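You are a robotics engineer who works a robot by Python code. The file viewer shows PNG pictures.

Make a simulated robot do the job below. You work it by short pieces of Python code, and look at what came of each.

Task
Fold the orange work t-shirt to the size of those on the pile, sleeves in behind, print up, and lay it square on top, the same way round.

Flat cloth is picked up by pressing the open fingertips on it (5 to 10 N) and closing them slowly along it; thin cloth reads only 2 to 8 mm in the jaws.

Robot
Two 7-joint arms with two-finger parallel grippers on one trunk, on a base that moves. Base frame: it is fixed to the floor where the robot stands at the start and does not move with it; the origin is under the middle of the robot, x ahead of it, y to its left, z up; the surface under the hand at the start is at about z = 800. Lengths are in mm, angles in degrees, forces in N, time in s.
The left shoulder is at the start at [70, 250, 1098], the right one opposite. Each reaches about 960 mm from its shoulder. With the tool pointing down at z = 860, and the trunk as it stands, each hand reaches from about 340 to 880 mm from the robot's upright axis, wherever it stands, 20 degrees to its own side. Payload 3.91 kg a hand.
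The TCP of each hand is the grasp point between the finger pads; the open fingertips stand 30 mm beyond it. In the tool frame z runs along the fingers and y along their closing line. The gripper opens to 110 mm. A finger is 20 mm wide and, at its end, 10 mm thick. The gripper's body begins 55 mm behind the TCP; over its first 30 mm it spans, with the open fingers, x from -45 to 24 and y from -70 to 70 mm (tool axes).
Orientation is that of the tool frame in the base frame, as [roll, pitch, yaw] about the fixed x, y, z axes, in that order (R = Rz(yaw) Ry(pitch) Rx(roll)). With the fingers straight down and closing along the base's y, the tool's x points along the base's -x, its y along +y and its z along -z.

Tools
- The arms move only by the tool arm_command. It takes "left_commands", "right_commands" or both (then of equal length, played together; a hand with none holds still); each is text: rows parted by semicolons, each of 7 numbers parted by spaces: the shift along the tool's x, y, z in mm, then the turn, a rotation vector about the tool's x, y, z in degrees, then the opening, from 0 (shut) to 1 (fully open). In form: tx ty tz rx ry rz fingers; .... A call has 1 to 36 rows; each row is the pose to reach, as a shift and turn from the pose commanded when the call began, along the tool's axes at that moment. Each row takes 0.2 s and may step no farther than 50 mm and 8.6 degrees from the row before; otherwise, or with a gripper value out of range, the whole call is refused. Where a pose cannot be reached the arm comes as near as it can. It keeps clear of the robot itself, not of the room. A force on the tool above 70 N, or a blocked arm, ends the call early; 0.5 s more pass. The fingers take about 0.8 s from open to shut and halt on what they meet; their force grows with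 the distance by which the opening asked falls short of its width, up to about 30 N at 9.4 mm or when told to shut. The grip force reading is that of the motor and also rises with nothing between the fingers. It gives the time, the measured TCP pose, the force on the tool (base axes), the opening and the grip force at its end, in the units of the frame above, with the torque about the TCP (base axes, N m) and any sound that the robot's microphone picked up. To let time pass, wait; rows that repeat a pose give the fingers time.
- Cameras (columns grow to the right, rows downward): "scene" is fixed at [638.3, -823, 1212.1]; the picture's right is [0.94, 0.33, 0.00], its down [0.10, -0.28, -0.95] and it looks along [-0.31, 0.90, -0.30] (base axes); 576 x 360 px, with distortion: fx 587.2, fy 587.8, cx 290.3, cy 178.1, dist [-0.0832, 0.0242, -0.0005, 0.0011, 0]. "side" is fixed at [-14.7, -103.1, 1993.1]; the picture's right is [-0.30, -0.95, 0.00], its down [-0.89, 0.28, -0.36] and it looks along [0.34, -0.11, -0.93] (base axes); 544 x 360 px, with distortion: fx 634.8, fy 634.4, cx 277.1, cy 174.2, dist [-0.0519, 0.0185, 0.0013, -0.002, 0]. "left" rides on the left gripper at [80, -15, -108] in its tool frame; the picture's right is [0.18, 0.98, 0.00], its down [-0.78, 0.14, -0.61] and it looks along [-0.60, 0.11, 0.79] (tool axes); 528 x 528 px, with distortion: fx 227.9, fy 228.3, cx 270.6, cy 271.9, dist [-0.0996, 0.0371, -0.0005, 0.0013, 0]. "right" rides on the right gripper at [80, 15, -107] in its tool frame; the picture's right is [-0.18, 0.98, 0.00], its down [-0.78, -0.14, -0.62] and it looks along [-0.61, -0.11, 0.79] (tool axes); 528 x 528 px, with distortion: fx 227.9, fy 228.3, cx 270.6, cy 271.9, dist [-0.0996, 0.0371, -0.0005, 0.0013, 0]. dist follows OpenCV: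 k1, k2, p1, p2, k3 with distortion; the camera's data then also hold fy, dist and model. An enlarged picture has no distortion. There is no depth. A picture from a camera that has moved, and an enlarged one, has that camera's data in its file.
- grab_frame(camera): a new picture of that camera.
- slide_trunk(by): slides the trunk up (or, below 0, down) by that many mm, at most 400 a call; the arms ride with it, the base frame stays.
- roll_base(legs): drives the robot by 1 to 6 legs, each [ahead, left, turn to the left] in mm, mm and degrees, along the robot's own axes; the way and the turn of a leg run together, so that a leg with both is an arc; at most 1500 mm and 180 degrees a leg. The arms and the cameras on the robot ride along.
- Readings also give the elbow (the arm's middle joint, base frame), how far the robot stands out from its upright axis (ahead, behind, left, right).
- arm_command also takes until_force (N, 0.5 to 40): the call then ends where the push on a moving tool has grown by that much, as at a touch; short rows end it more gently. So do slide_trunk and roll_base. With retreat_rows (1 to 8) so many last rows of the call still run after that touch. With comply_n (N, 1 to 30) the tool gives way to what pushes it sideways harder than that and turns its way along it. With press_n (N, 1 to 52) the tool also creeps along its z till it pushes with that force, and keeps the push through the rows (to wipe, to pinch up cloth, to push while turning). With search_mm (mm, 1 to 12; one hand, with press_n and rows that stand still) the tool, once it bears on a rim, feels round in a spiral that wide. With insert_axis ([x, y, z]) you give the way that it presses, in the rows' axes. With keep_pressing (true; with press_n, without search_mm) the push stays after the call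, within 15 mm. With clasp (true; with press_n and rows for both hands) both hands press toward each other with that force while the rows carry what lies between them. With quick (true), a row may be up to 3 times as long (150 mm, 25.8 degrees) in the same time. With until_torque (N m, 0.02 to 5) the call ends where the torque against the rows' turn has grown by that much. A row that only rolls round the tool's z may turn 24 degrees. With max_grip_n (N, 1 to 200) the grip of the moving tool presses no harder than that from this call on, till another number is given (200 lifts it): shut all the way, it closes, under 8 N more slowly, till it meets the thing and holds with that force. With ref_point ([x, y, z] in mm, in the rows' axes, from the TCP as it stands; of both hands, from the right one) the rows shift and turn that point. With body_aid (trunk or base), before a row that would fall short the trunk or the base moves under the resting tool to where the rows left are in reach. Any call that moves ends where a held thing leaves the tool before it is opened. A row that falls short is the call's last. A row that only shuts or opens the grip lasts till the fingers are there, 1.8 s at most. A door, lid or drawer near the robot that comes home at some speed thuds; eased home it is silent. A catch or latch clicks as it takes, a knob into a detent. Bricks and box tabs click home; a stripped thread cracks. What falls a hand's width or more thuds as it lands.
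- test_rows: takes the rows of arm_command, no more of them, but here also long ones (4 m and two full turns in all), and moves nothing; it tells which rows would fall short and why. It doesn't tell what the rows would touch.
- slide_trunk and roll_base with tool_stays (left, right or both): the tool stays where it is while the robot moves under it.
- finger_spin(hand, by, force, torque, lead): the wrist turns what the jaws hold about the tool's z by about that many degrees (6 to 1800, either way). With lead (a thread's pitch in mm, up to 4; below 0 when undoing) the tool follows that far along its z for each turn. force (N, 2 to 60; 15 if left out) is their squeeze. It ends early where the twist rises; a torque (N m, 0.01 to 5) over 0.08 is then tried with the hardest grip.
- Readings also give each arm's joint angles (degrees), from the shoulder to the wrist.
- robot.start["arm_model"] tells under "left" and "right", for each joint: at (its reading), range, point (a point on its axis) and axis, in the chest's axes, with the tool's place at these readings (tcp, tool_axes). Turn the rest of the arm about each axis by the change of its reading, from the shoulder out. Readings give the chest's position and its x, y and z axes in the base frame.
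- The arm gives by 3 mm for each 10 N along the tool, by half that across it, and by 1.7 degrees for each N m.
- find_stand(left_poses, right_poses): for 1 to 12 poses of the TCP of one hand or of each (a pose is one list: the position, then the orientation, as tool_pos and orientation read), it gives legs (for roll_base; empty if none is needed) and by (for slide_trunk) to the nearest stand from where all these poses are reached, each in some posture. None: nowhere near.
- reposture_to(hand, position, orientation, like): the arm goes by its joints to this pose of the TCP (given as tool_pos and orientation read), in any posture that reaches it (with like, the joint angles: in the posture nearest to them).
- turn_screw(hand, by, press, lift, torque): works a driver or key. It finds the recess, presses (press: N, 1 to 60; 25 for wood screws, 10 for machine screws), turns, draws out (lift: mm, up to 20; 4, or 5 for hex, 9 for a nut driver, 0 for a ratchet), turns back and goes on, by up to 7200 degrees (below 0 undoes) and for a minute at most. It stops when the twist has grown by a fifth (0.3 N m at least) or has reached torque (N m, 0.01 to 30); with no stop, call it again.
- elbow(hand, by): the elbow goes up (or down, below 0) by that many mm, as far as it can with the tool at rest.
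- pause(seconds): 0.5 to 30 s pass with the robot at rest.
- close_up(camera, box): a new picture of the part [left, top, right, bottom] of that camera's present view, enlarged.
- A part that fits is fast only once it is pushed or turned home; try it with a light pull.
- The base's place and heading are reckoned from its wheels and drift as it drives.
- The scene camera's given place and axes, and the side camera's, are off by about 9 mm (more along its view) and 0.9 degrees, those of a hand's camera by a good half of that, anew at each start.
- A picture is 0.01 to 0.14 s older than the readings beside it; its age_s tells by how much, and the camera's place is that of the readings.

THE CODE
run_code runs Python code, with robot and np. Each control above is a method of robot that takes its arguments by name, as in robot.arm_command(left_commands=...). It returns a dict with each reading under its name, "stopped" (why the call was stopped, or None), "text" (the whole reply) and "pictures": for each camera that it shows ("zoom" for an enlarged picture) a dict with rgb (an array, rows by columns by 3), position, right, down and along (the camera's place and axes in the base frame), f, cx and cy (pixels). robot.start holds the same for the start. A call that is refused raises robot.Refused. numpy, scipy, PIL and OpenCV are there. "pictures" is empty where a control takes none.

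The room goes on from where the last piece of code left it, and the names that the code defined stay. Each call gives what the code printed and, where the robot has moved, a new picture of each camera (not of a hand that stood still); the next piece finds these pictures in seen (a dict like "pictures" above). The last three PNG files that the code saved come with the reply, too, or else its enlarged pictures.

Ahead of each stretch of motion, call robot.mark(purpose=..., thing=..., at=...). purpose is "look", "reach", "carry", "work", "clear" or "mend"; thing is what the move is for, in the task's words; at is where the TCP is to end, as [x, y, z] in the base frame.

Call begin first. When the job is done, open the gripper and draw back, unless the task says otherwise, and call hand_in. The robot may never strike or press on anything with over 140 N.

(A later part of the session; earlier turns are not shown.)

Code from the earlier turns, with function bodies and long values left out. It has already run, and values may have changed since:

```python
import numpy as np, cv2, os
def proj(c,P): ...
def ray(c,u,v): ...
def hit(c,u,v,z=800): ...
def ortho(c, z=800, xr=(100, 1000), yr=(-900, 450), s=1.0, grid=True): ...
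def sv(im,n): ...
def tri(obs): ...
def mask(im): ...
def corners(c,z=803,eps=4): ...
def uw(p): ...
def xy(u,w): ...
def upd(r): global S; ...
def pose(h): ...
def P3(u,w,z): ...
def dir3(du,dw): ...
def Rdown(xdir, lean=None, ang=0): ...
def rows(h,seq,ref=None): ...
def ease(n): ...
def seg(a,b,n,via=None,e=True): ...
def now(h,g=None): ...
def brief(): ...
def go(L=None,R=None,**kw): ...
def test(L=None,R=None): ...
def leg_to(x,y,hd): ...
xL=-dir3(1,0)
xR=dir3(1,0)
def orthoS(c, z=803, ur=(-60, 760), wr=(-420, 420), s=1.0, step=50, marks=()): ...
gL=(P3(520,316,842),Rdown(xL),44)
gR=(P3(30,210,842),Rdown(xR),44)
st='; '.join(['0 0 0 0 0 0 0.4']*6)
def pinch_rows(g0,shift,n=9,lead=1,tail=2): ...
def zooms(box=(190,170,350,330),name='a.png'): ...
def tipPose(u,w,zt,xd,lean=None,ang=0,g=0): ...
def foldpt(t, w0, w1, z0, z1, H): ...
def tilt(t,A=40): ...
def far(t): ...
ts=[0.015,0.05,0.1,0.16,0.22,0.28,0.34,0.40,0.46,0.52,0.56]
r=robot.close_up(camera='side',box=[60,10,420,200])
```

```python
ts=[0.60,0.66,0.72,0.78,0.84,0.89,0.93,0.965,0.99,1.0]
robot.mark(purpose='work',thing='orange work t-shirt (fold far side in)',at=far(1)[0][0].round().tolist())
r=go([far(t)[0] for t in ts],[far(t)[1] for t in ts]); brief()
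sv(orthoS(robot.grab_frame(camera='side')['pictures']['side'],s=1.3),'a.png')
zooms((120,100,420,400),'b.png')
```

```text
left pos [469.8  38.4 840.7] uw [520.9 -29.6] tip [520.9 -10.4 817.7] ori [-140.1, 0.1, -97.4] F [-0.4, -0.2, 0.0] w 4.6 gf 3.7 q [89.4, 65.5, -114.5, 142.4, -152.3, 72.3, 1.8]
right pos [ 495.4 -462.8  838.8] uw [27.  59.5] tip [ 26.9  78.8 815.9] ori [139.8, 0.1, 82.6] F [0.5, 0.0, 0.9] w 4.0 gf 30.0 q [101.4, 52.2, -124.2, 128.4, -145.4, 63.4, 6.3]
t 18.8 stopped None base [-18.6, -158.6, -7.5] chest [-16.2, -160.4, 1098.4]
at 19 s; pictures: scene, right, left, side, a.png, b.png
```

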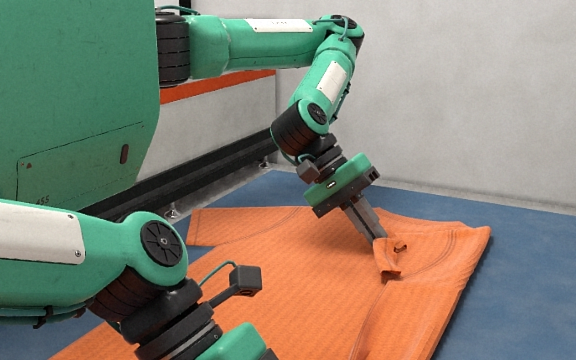

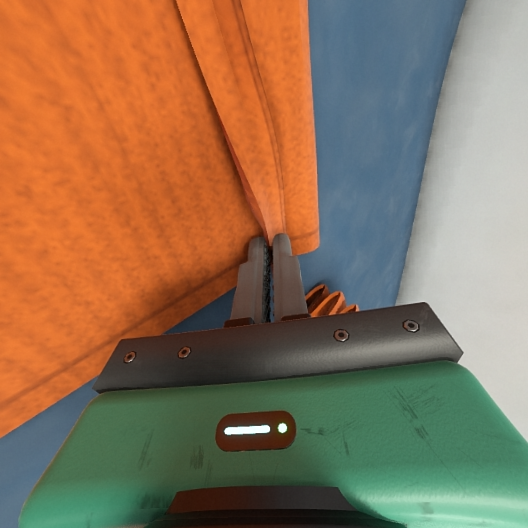

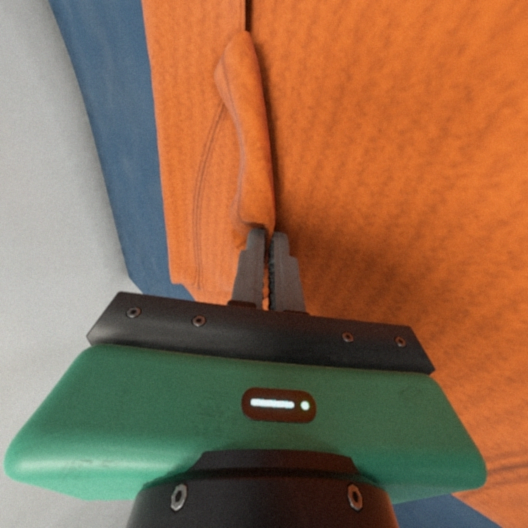

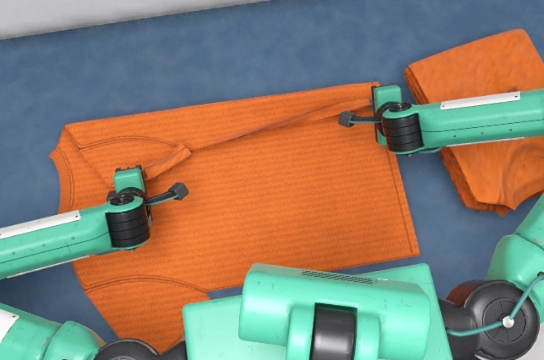

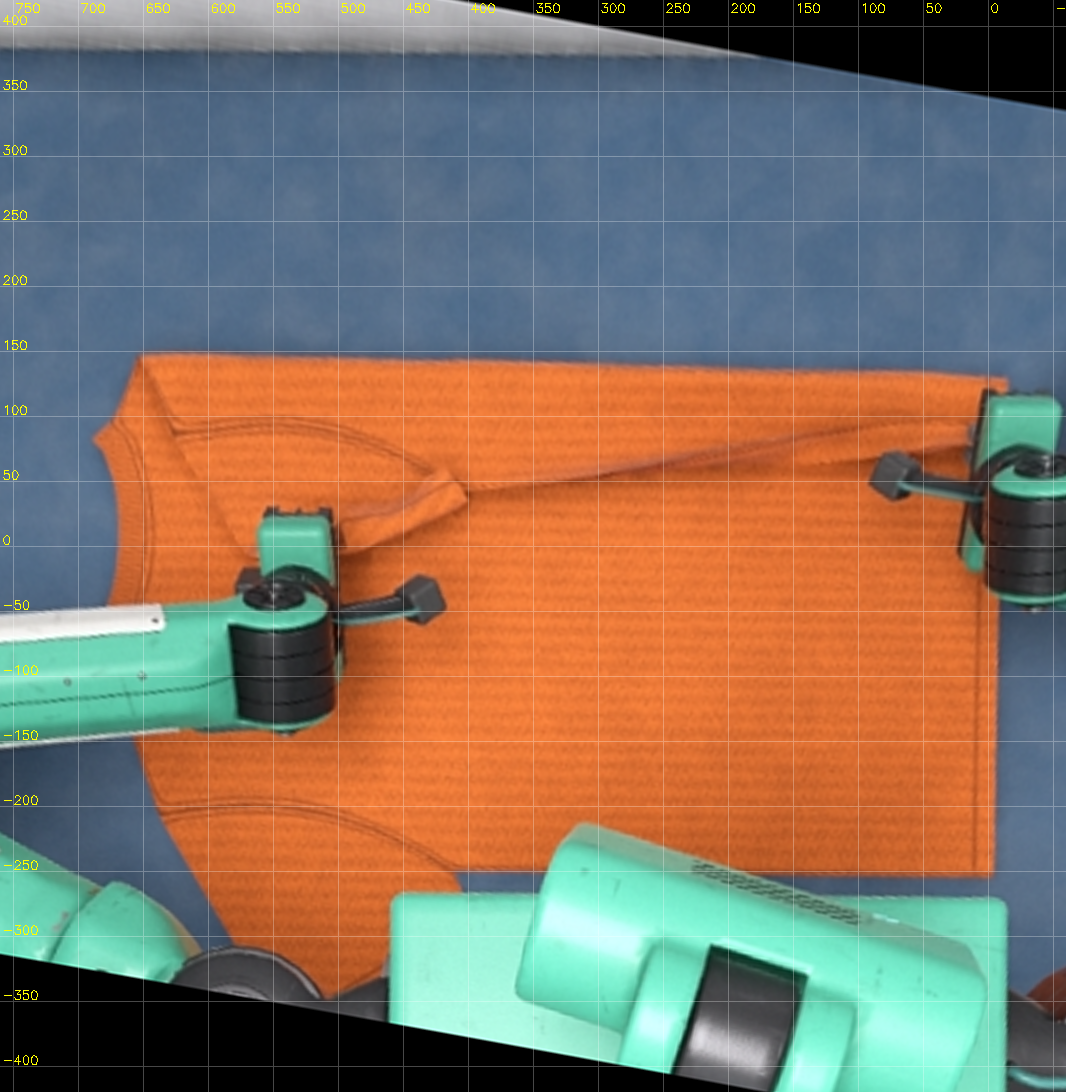

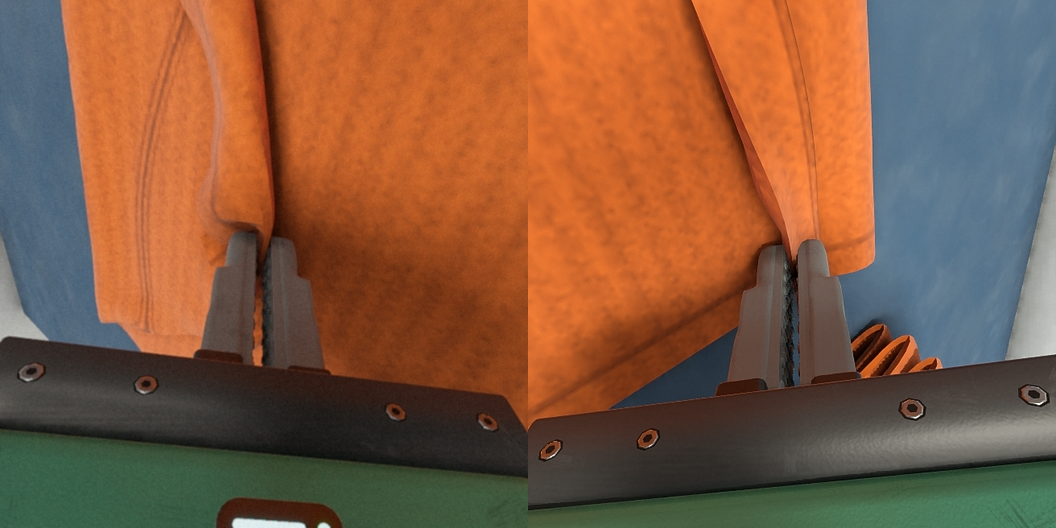

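```python
Lr=[tipPose(520,-16,816,xL,dir3(0,1),37),tipPose(520,-21,815,xL,dir3(0,1),34),tipPose(520,-21,816,xL,dir3(0,1),33,12),tipPose(520,-23,819,xL,dir3(0,1),32,22),tipPose(520,-34,826,xL,dir3(0,1),27,26),tipPose(520,-52,840,xL,dir3(0,1),20,30),tipPose(520,-70,862,xL,dir3(0,1),13,36),tipPose(520,-85,882,xL,dir3(0,1),6,42),tipPose(520,-92,895,xL,dir3(0,1),0,44)]
Rr=[tipPose(27,77,815,xR,dir3(0,1),40),tipPose(27,75,815,xR,dir3(0,1),40),tipPose(27,75,817,xR,dir3(0,1),40,12),tipPose(27,73,820,xR,dir3(0,1),39,22),tipPose(27,60,827,xR,dir3(0,1),32,26),tipPose(27,35,840,xR,dir3(0,1),24,30),tipPose(27,5,860,xR,dir3(0,1),16,36),tipPose(28,-22,880,xR,dir3(0,1),8,42),tipPose(30,-40,895,xR,dir3(0,1),0,44)]
print(test(Lr,Rr))
def sh(p,dw,dz=0): return (p[0]+dir3(0,dw)+np.array([0,0,dz]),p[1],p[2])
def near(t,A=35):
    w,z=foldpt(t,-305,25,801,816,145); a=tipPose(520,w,z,xL,dir3(0,-1),tilt(t,A))
    w,z=foldpt(t,-205,-85,801,815,56); b=tipPose(30-3*min(1,4*t),w,z,xR,dir3(0,-1),tilt(t,A))
    return a,b
for back,up in ((150,0),(170,0),(190,0),(150,80),(170,80)):
    L=[Lr[-1],sh(tipPose(520,-325,801,xL),back,-up)]+[sh(near(t)[0],back,-up) for t in (0,.25,.5,.75,1)]
    R=[Rr[-1],sh(tipPose(30,-223,801,xR),back,-up)]+[sh(near(t)[1],back,-up) for t in (0,.25,.5,.75,1)]
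    print(back,up,test(L,R))
```

```text
every row is in reach
150 0 left hand would fall short: row 2, 3 (row 2: joint 4 at its end (1 is at the shoulder); short by 46.0 mm and 0.0 degrees; another posture of the arm reaches the last pose; with body_aid the robot looks for a place from which the rows are in reach)
170 0 left hand would fall short: row 2 (row 2: joint 4 at its end (1 is at the shoulder); short by 8.0 mm and 0.0 degrees; another posture of the arm reaches the last pose; with body_aid the robot looks for a place from which the rows are in reach)
190 0 every row is in reach
150 80 every row is in reach
170 80 every row is in reach
at 19 s; pictures: scene, side
```

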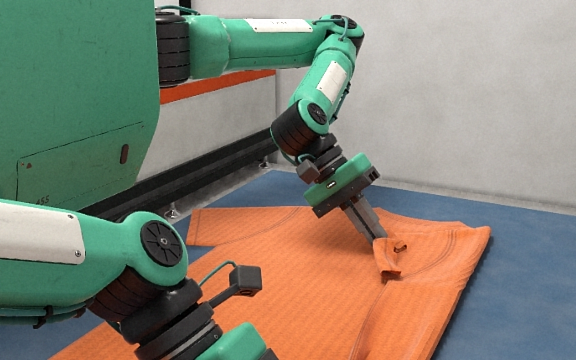

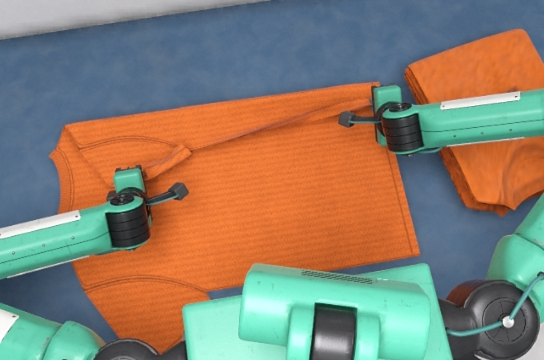

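```python
robot.mark(purpose='work',thing='orange work t-shirt (fold far side in)',at=Lr[1][0].round().tolist())
r=go(Lr[:2],Rr[:2])
robot.mark(purpose='clear',thing='orange work t-shirt',at=Lr[-1][0].round().tolist())
r=go(Lr[2:],Rr[2:]); brief()
sv(orthoS(robot.grab_frame(camera='side')['pictures']['side'],s=1.3),'a.png')
r=robot.close_up(camera='scene',box=[280,180,560,360]); sv(cv2.resize(r['pictures']['zoom']['rgb'],None,fx=2,fy=2,interpolation=cv2.INTER_CUBIC),'b.png')
```

```text
left pos [408.3  45.6 925.2] uw [520.2 -91.5] tip [520.2 -91.7 895.2] ori [179.7, 0.0, -97.4] F [-0.3, 0.2, 0.1] w 44.9 gf 0.1 q [106.9, 64.0, -105.3, 136.2, -84.8, 84.8, -19.0]
right pos [ 396.8 -447.2  924.4] uw [ 29.9 -40.3] tip [ 29.9 -40.4 894.4] ori [-179.9, 0.1, 82.8] F [0.5, -0.1, 0.3] w 44.6 gf 0.0 q [114.5, 53.9, -115.4, 127.5, -81.9, 77.4, -20.7]
t 22.3 stopped None base [-18.6, -158.6, -7.5] chest [-16.0, -160.5, 1097.8]
at 22 s; pictures: scene, right, left, side, a.png, b.png
```

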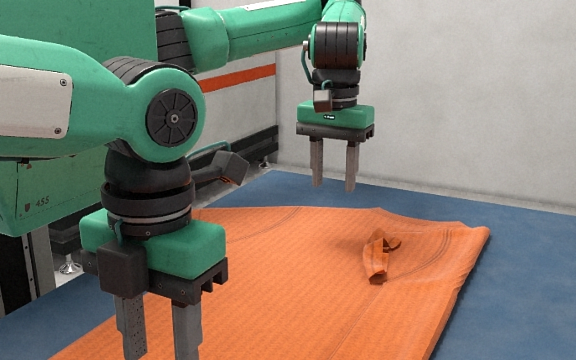

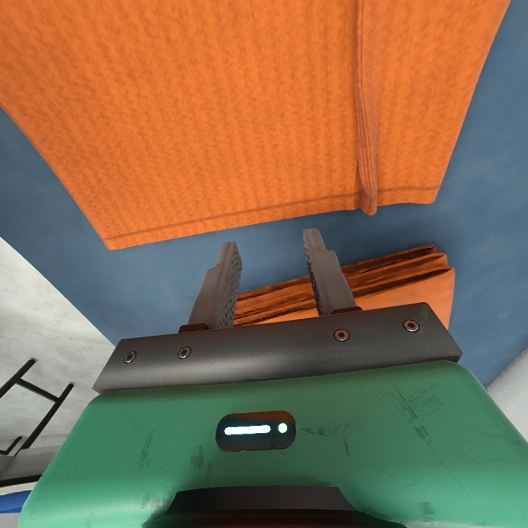

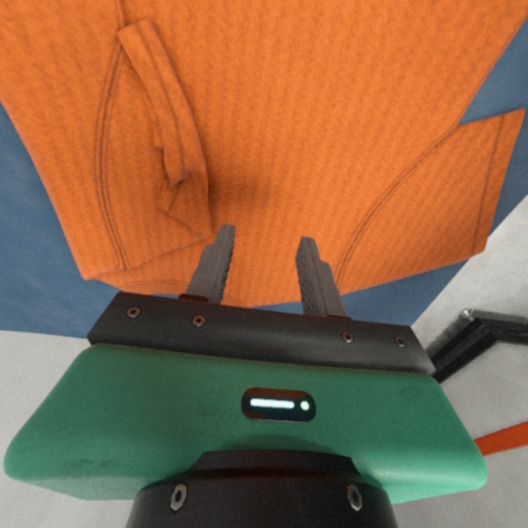

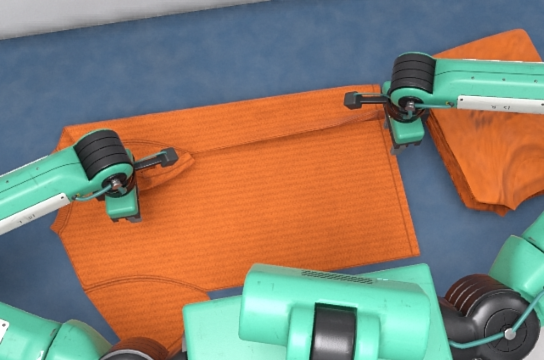

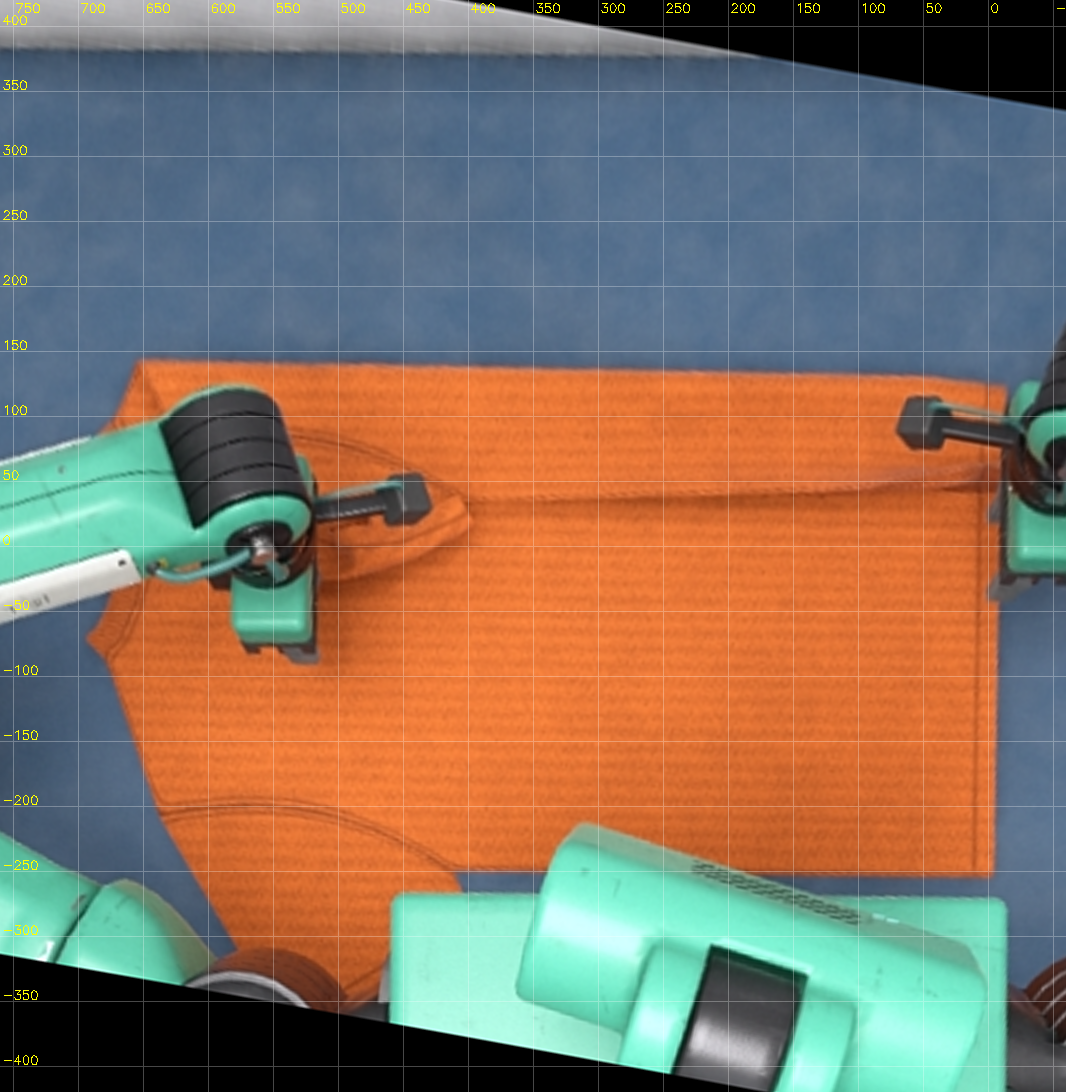

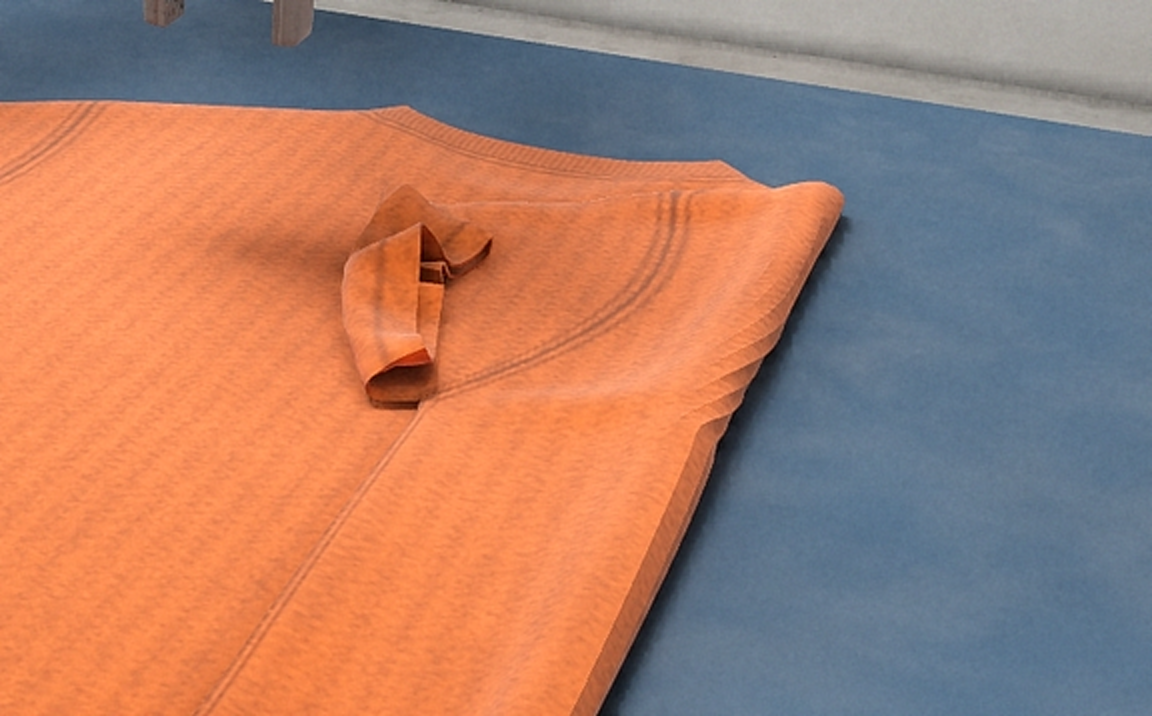

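```python
Zl=robot.close_up(camera='left',box=[70,10,310,290])['pictures']['zoom']; Zr=robot.close_up(camera='right',box=[290,80,470,260])['pictures']['zoom']
sv(cv2.resize(np.hstack([Zl['rgb'],Zr['rgb']]),None,fx=1.6,fy=1.6,interpolation=cv2.INTER_CUBIC),'a.png')
pl=robot.grab_frame(camera='left')['pictures']['left']; pr=robot.grab_frame(camera='right')['pictures']['right']
sv(np.hstack([orthoS(pl,z=815,ur=(380,700),wr=(-140,180),s=2.2,step=20),orthoS(pr,z=810,ur=(-60,220),wr=(-140,180),s=2.2,step=20)]),'b.png')
sv(orthoS(pl,z=802,ur=(380,700),wr=(-420,-100),s=2.2,step=20),'c.png')
```

```text
at 22 s; pictures: a.png, b.png, c.png
```

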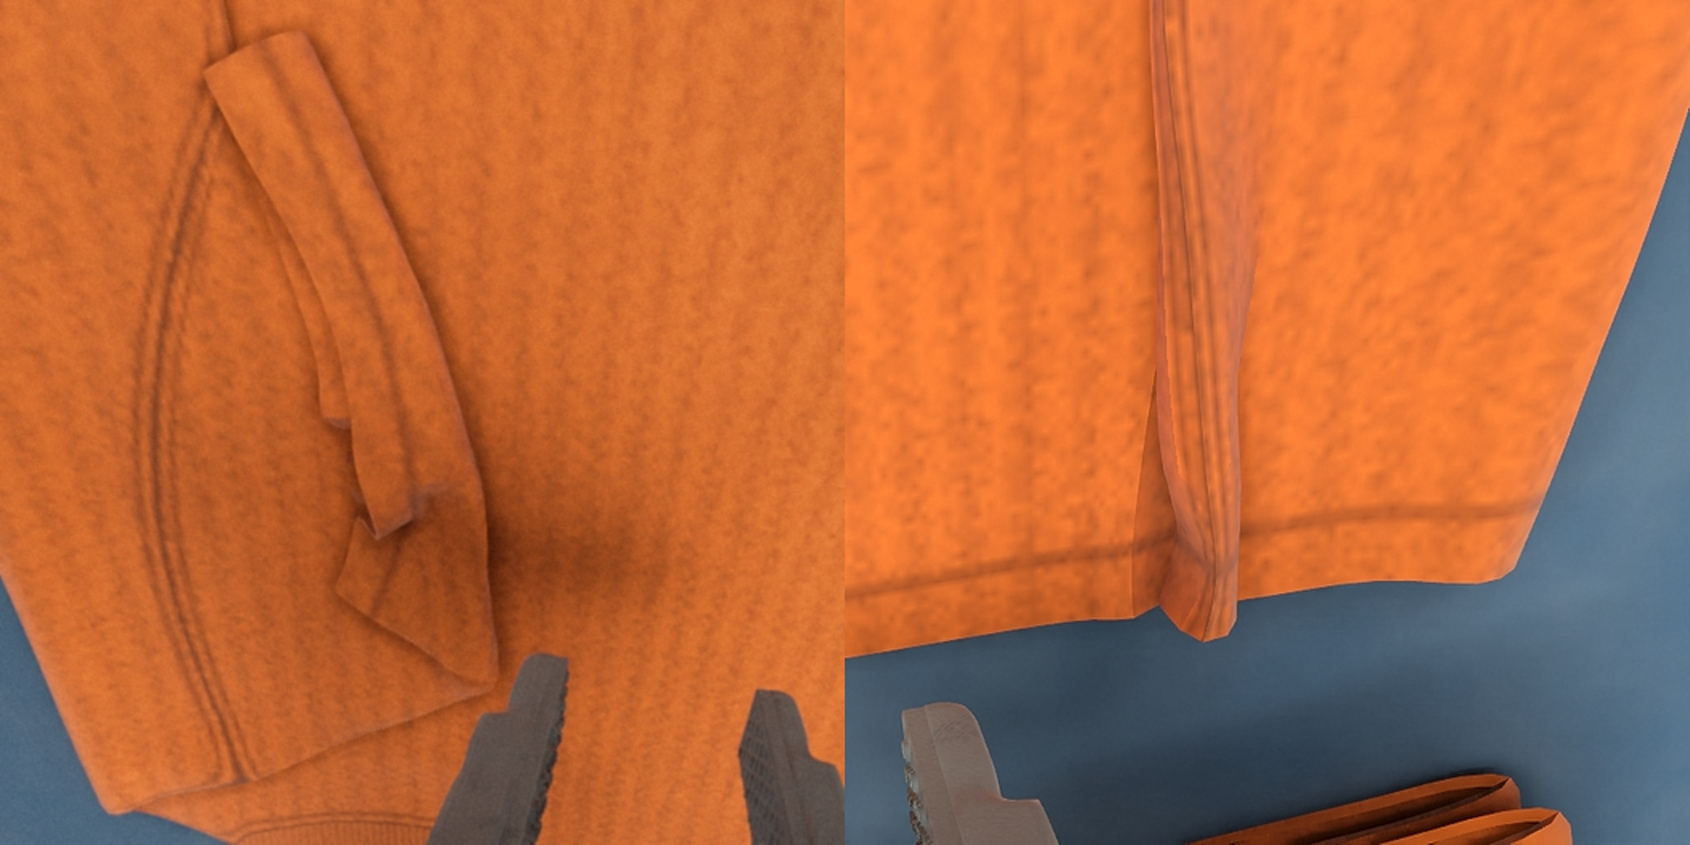

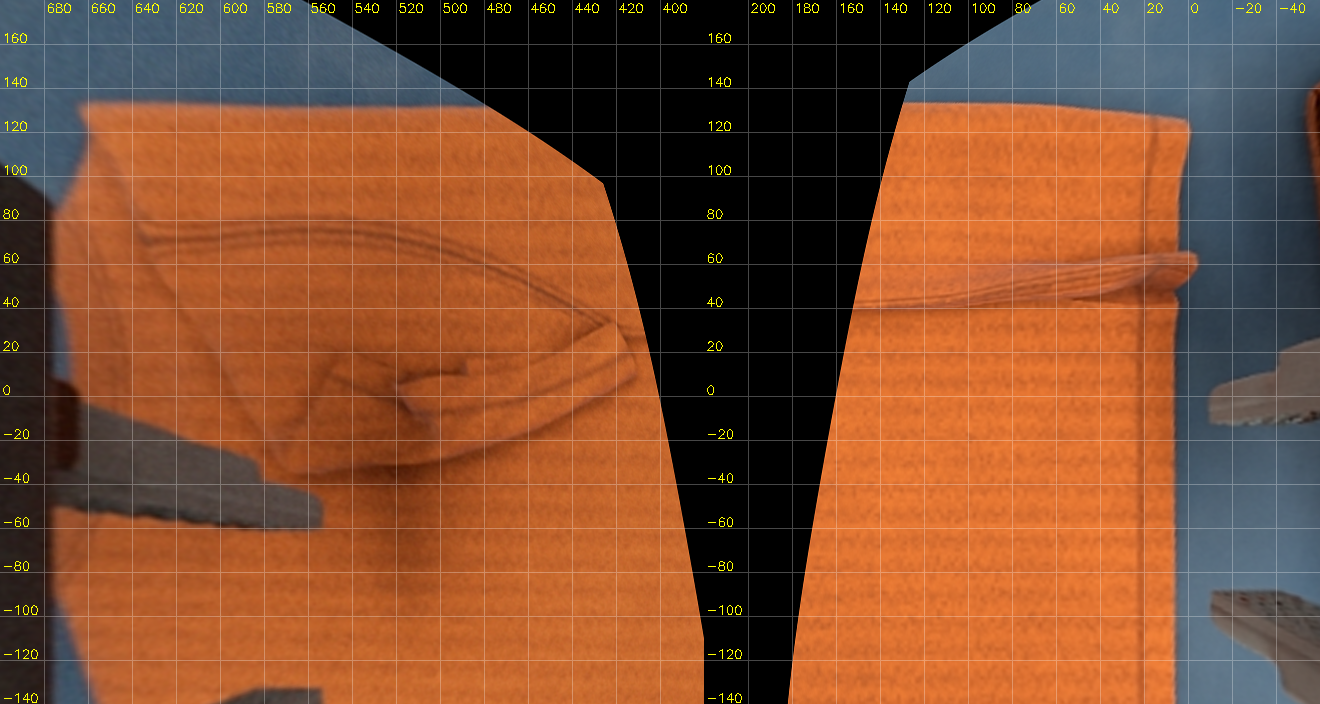

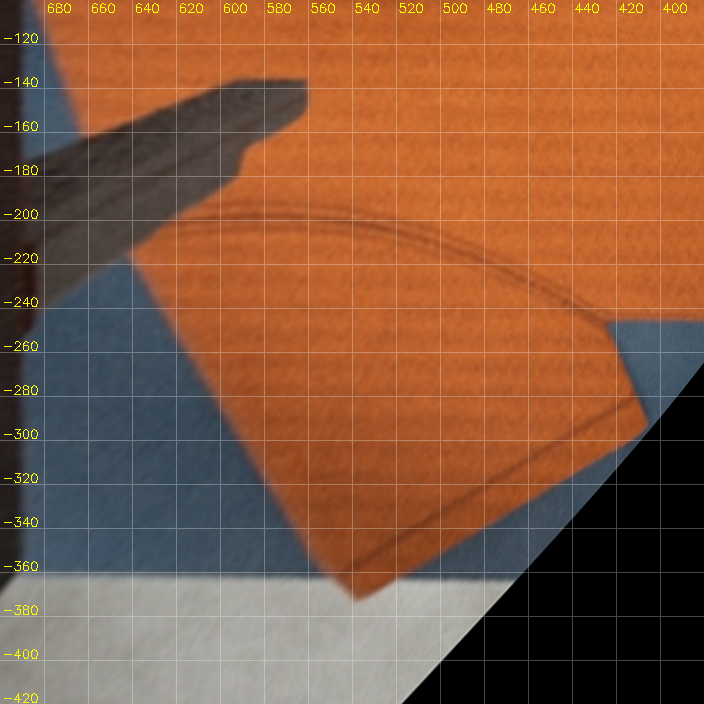

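```python
a=tipPose(518,50,809,xL,g=6); b=tipPose(25,86,812,xR,g=6)
L=seg(now('left'),a,7,via=tipPose(518,55,890,xL)[0]); R=seg(now('right'),b,7,via=tipPose(25,90,890,xR)[0])
for wl,zl,wr,zr,g in [(36,808,78,810,6),(16,808,66,809,6),(-6,808,52,808,6),(-30,808,38,808,6),(-54,808,24,808,6),(-76,809,8,809,6),(-96,816,-10,818,12),(-108,838,-26,840,24),(-114,860,-36,860,32)]:
    L.append(tipPose(518,wl,zl,xL,g=g)); R.append(tipPose(25,wr,zr,xR,g=g))
print(test(L,R))
robot.mark(purpose='mend',thing='orange work t-shirt (stroke the curled cuff and hem flat)',at=L[-1][0].round().tolist())
r=go(L,R); brief()
r=robot.close_up(camera='scene',box=[280,180,560,360]); sv(cv2.resize(r['pictures']['zoom']['rgb'],None,fx=2,fy=2,interpolation=cv2.INTER_CUBIC),'b.png')
```

```text
every row is in reach
left pos [385.   47.  890.2] uw [ 518.6 -114.8] tip [ 518.7 -114.6  860.2] ori [-179.5, 0.1, -97.1] F [-0.1, -0.1, -0.2] w 32.3 gf 0.2 q [103.0, 65.0, -108.0, 140.3, -92.0, 81.8, -15.1]
right pos [ 400.5 -453.6  890.7] uw [ 24.  -35.8] tip [ 24.2 -35.8 860.7] ori [180.0, -0.3, 82.8] F [0.5, -0.3, 0.2] w 32.0 gf 0.1 q [111.4, 54.1, -118.1, 126.7, -86.1, 74.0, -21.2]
t 26.0 stopped None base [-18.6, -158.6, -7.5] chest [-16.4, -160.5, 1098.3]
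at 26 s; pictures: scene, right, left, side, b.png
```

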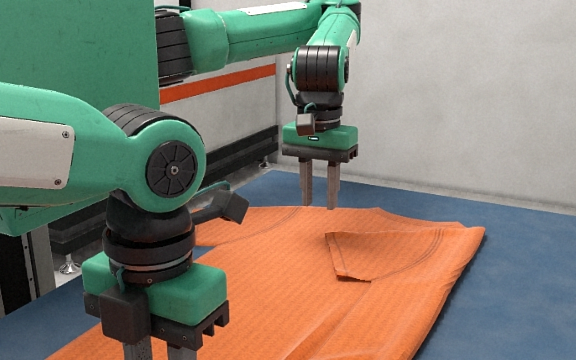

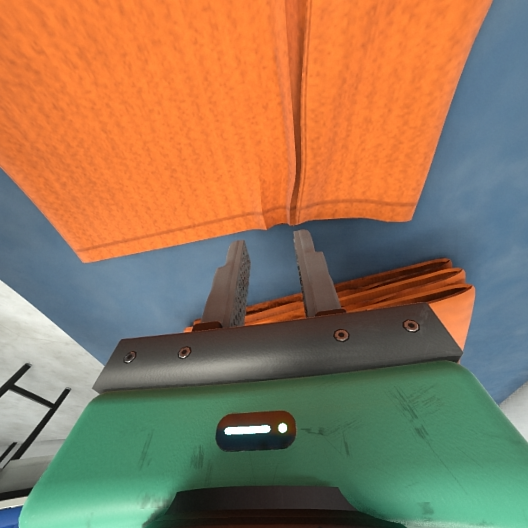

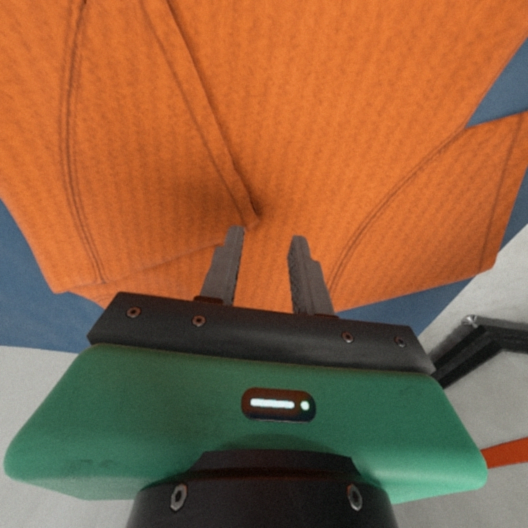

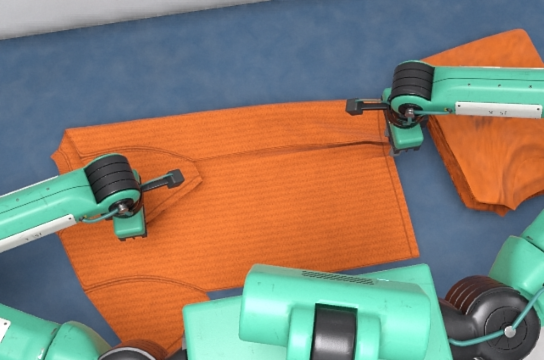

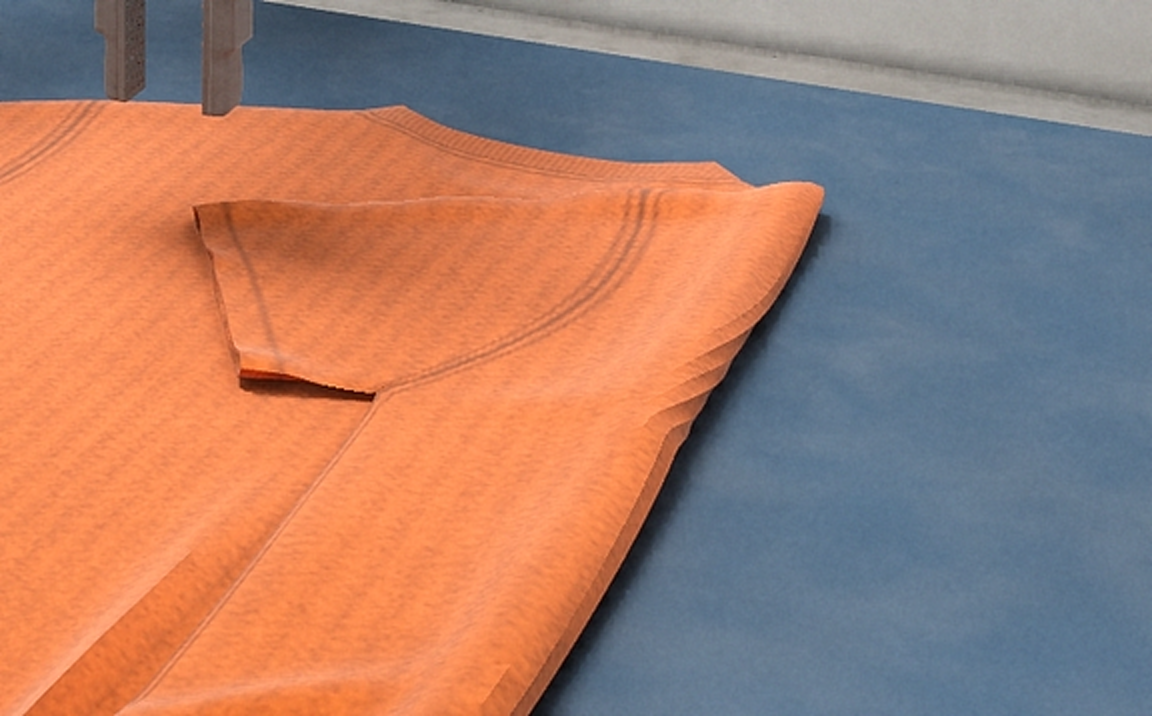

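```python
ps=robot.grab_frame(camera='side')['pictures']['side']
sv(orthoS(ps,s=1.3,z=806),'a.png')
pr=robot.grab_frame(camera='right')['pictures']['right'];pl=robot.grab_frame(camera='left')['pictures']['left']
sv(np.hstack([orthoS(pl,z=806,ur=(380,720),wr=(-280,180),s=2,step=20),orthoS(pr,z=806,ur=(-60,220),wr=(-280,180),s=2,step=20)]),'b.png')
Zr=robot.close_up(camera='right',box=[200,30,460,290])['pictures']['zoom']; sv(cv2.resize(Zr['rgb'],None,fx=2,fy=2,interpolation=cv2.INTER_CUBIC),'c.png')
```

```text
at 26 s; pictures: a.png, b.png, c.png
```

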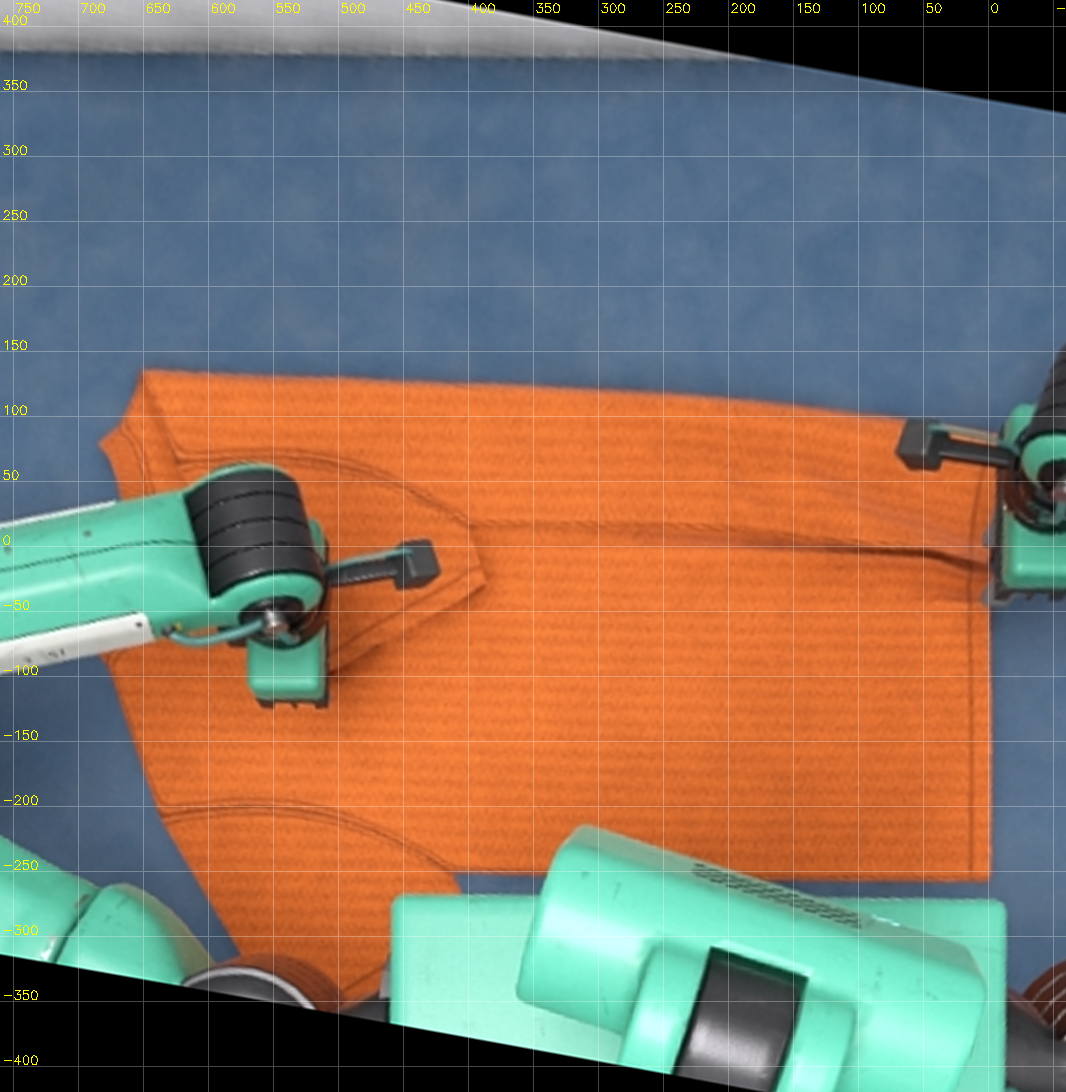

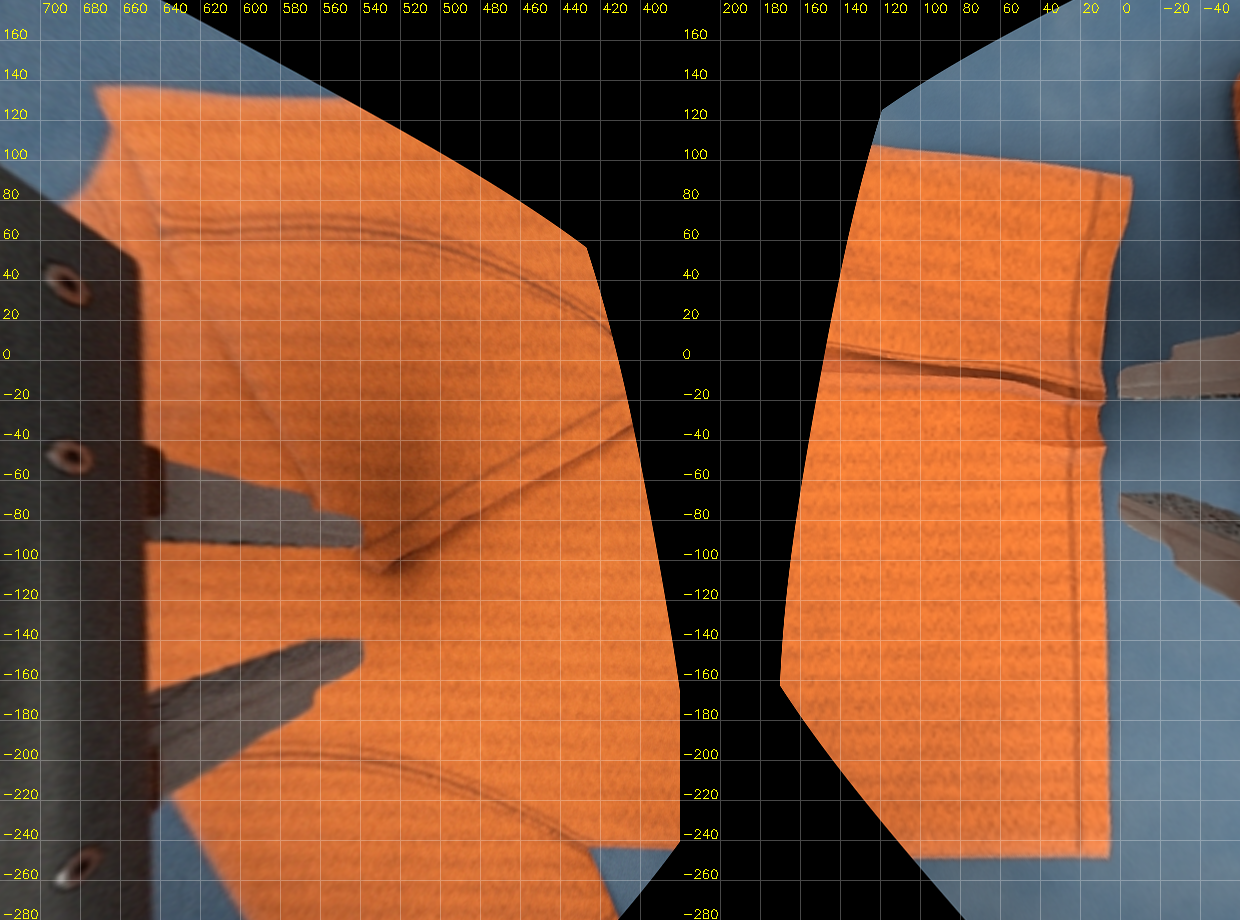

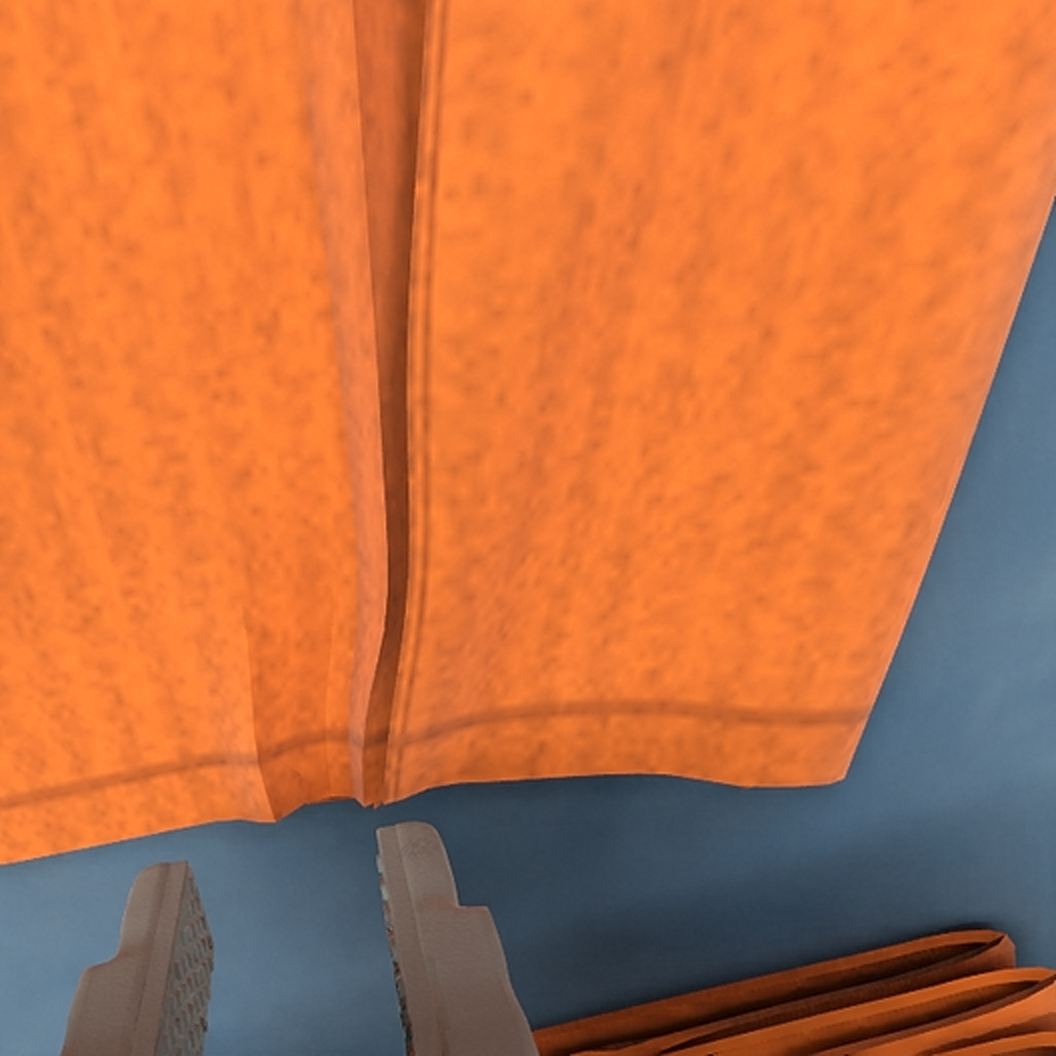

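```python
b=tipPose(30,48,808,xR,g=20)
robot.mark(purpose='mend',thing='orange work t-shirt (slide the ridge out of the hem)',at=P3(28,84,832).round().tolist())
r=go(None,seg(now('right'),b,6,via=tipPose(30,48,865,xR)[0]))
g=20/110
rw=['0 0 0 0 0 0 %.4f'%g]*3+['%.1f %.1f 0 0 0 0 %.4f'%(-2*y/36,y,g) for y in (3,9,16,23,30,34,36)]
r=upd(robot.arm_command(right_commands='; '.join(rw),press_n=3)); brief()
pr=robot.grab_frame(camera='right')['pictures']['right']
sv(orthoS(robot.grab_frame(camera='side')['pictures']['side'],s=1.3,z=806),'a.png')
sv(orthoS(pr,z=806,ur=(-60,220),wr=(-280,180),s=2,step=20),'b.png')
```

```text
left pos [385.2  46.8 889.9] uw [ 518.4 -114.6] tip [ 518.5 -114.4  859.9] ori [-179.6, 0.1, -97.2] F [-0.1, 0.3, 0.0] w 32.3 gf 0.0 q [103.0, 65.0, -108.0, 140.3, -91.9, 81.9, -15.1]
right pos [ 520.6 -464.1  834.4] uw [28.9 84.6] tip [ 28.9  84.5 804.4] ori [-179.8, 0.0, 82.8] F [-0.6, 0.1, 2.5] w 20.1 gf 0.0 q [102.0, 43.7, -117.1, 103.7, -85.6, 69.9, -33.1]
t 30.0 stopped None base [-18.6, -158.6, -7.5] chest [-16.0, -160.2, 1097.7]
at 30 s; pictures: scene, right, side, a.png, b.png
```

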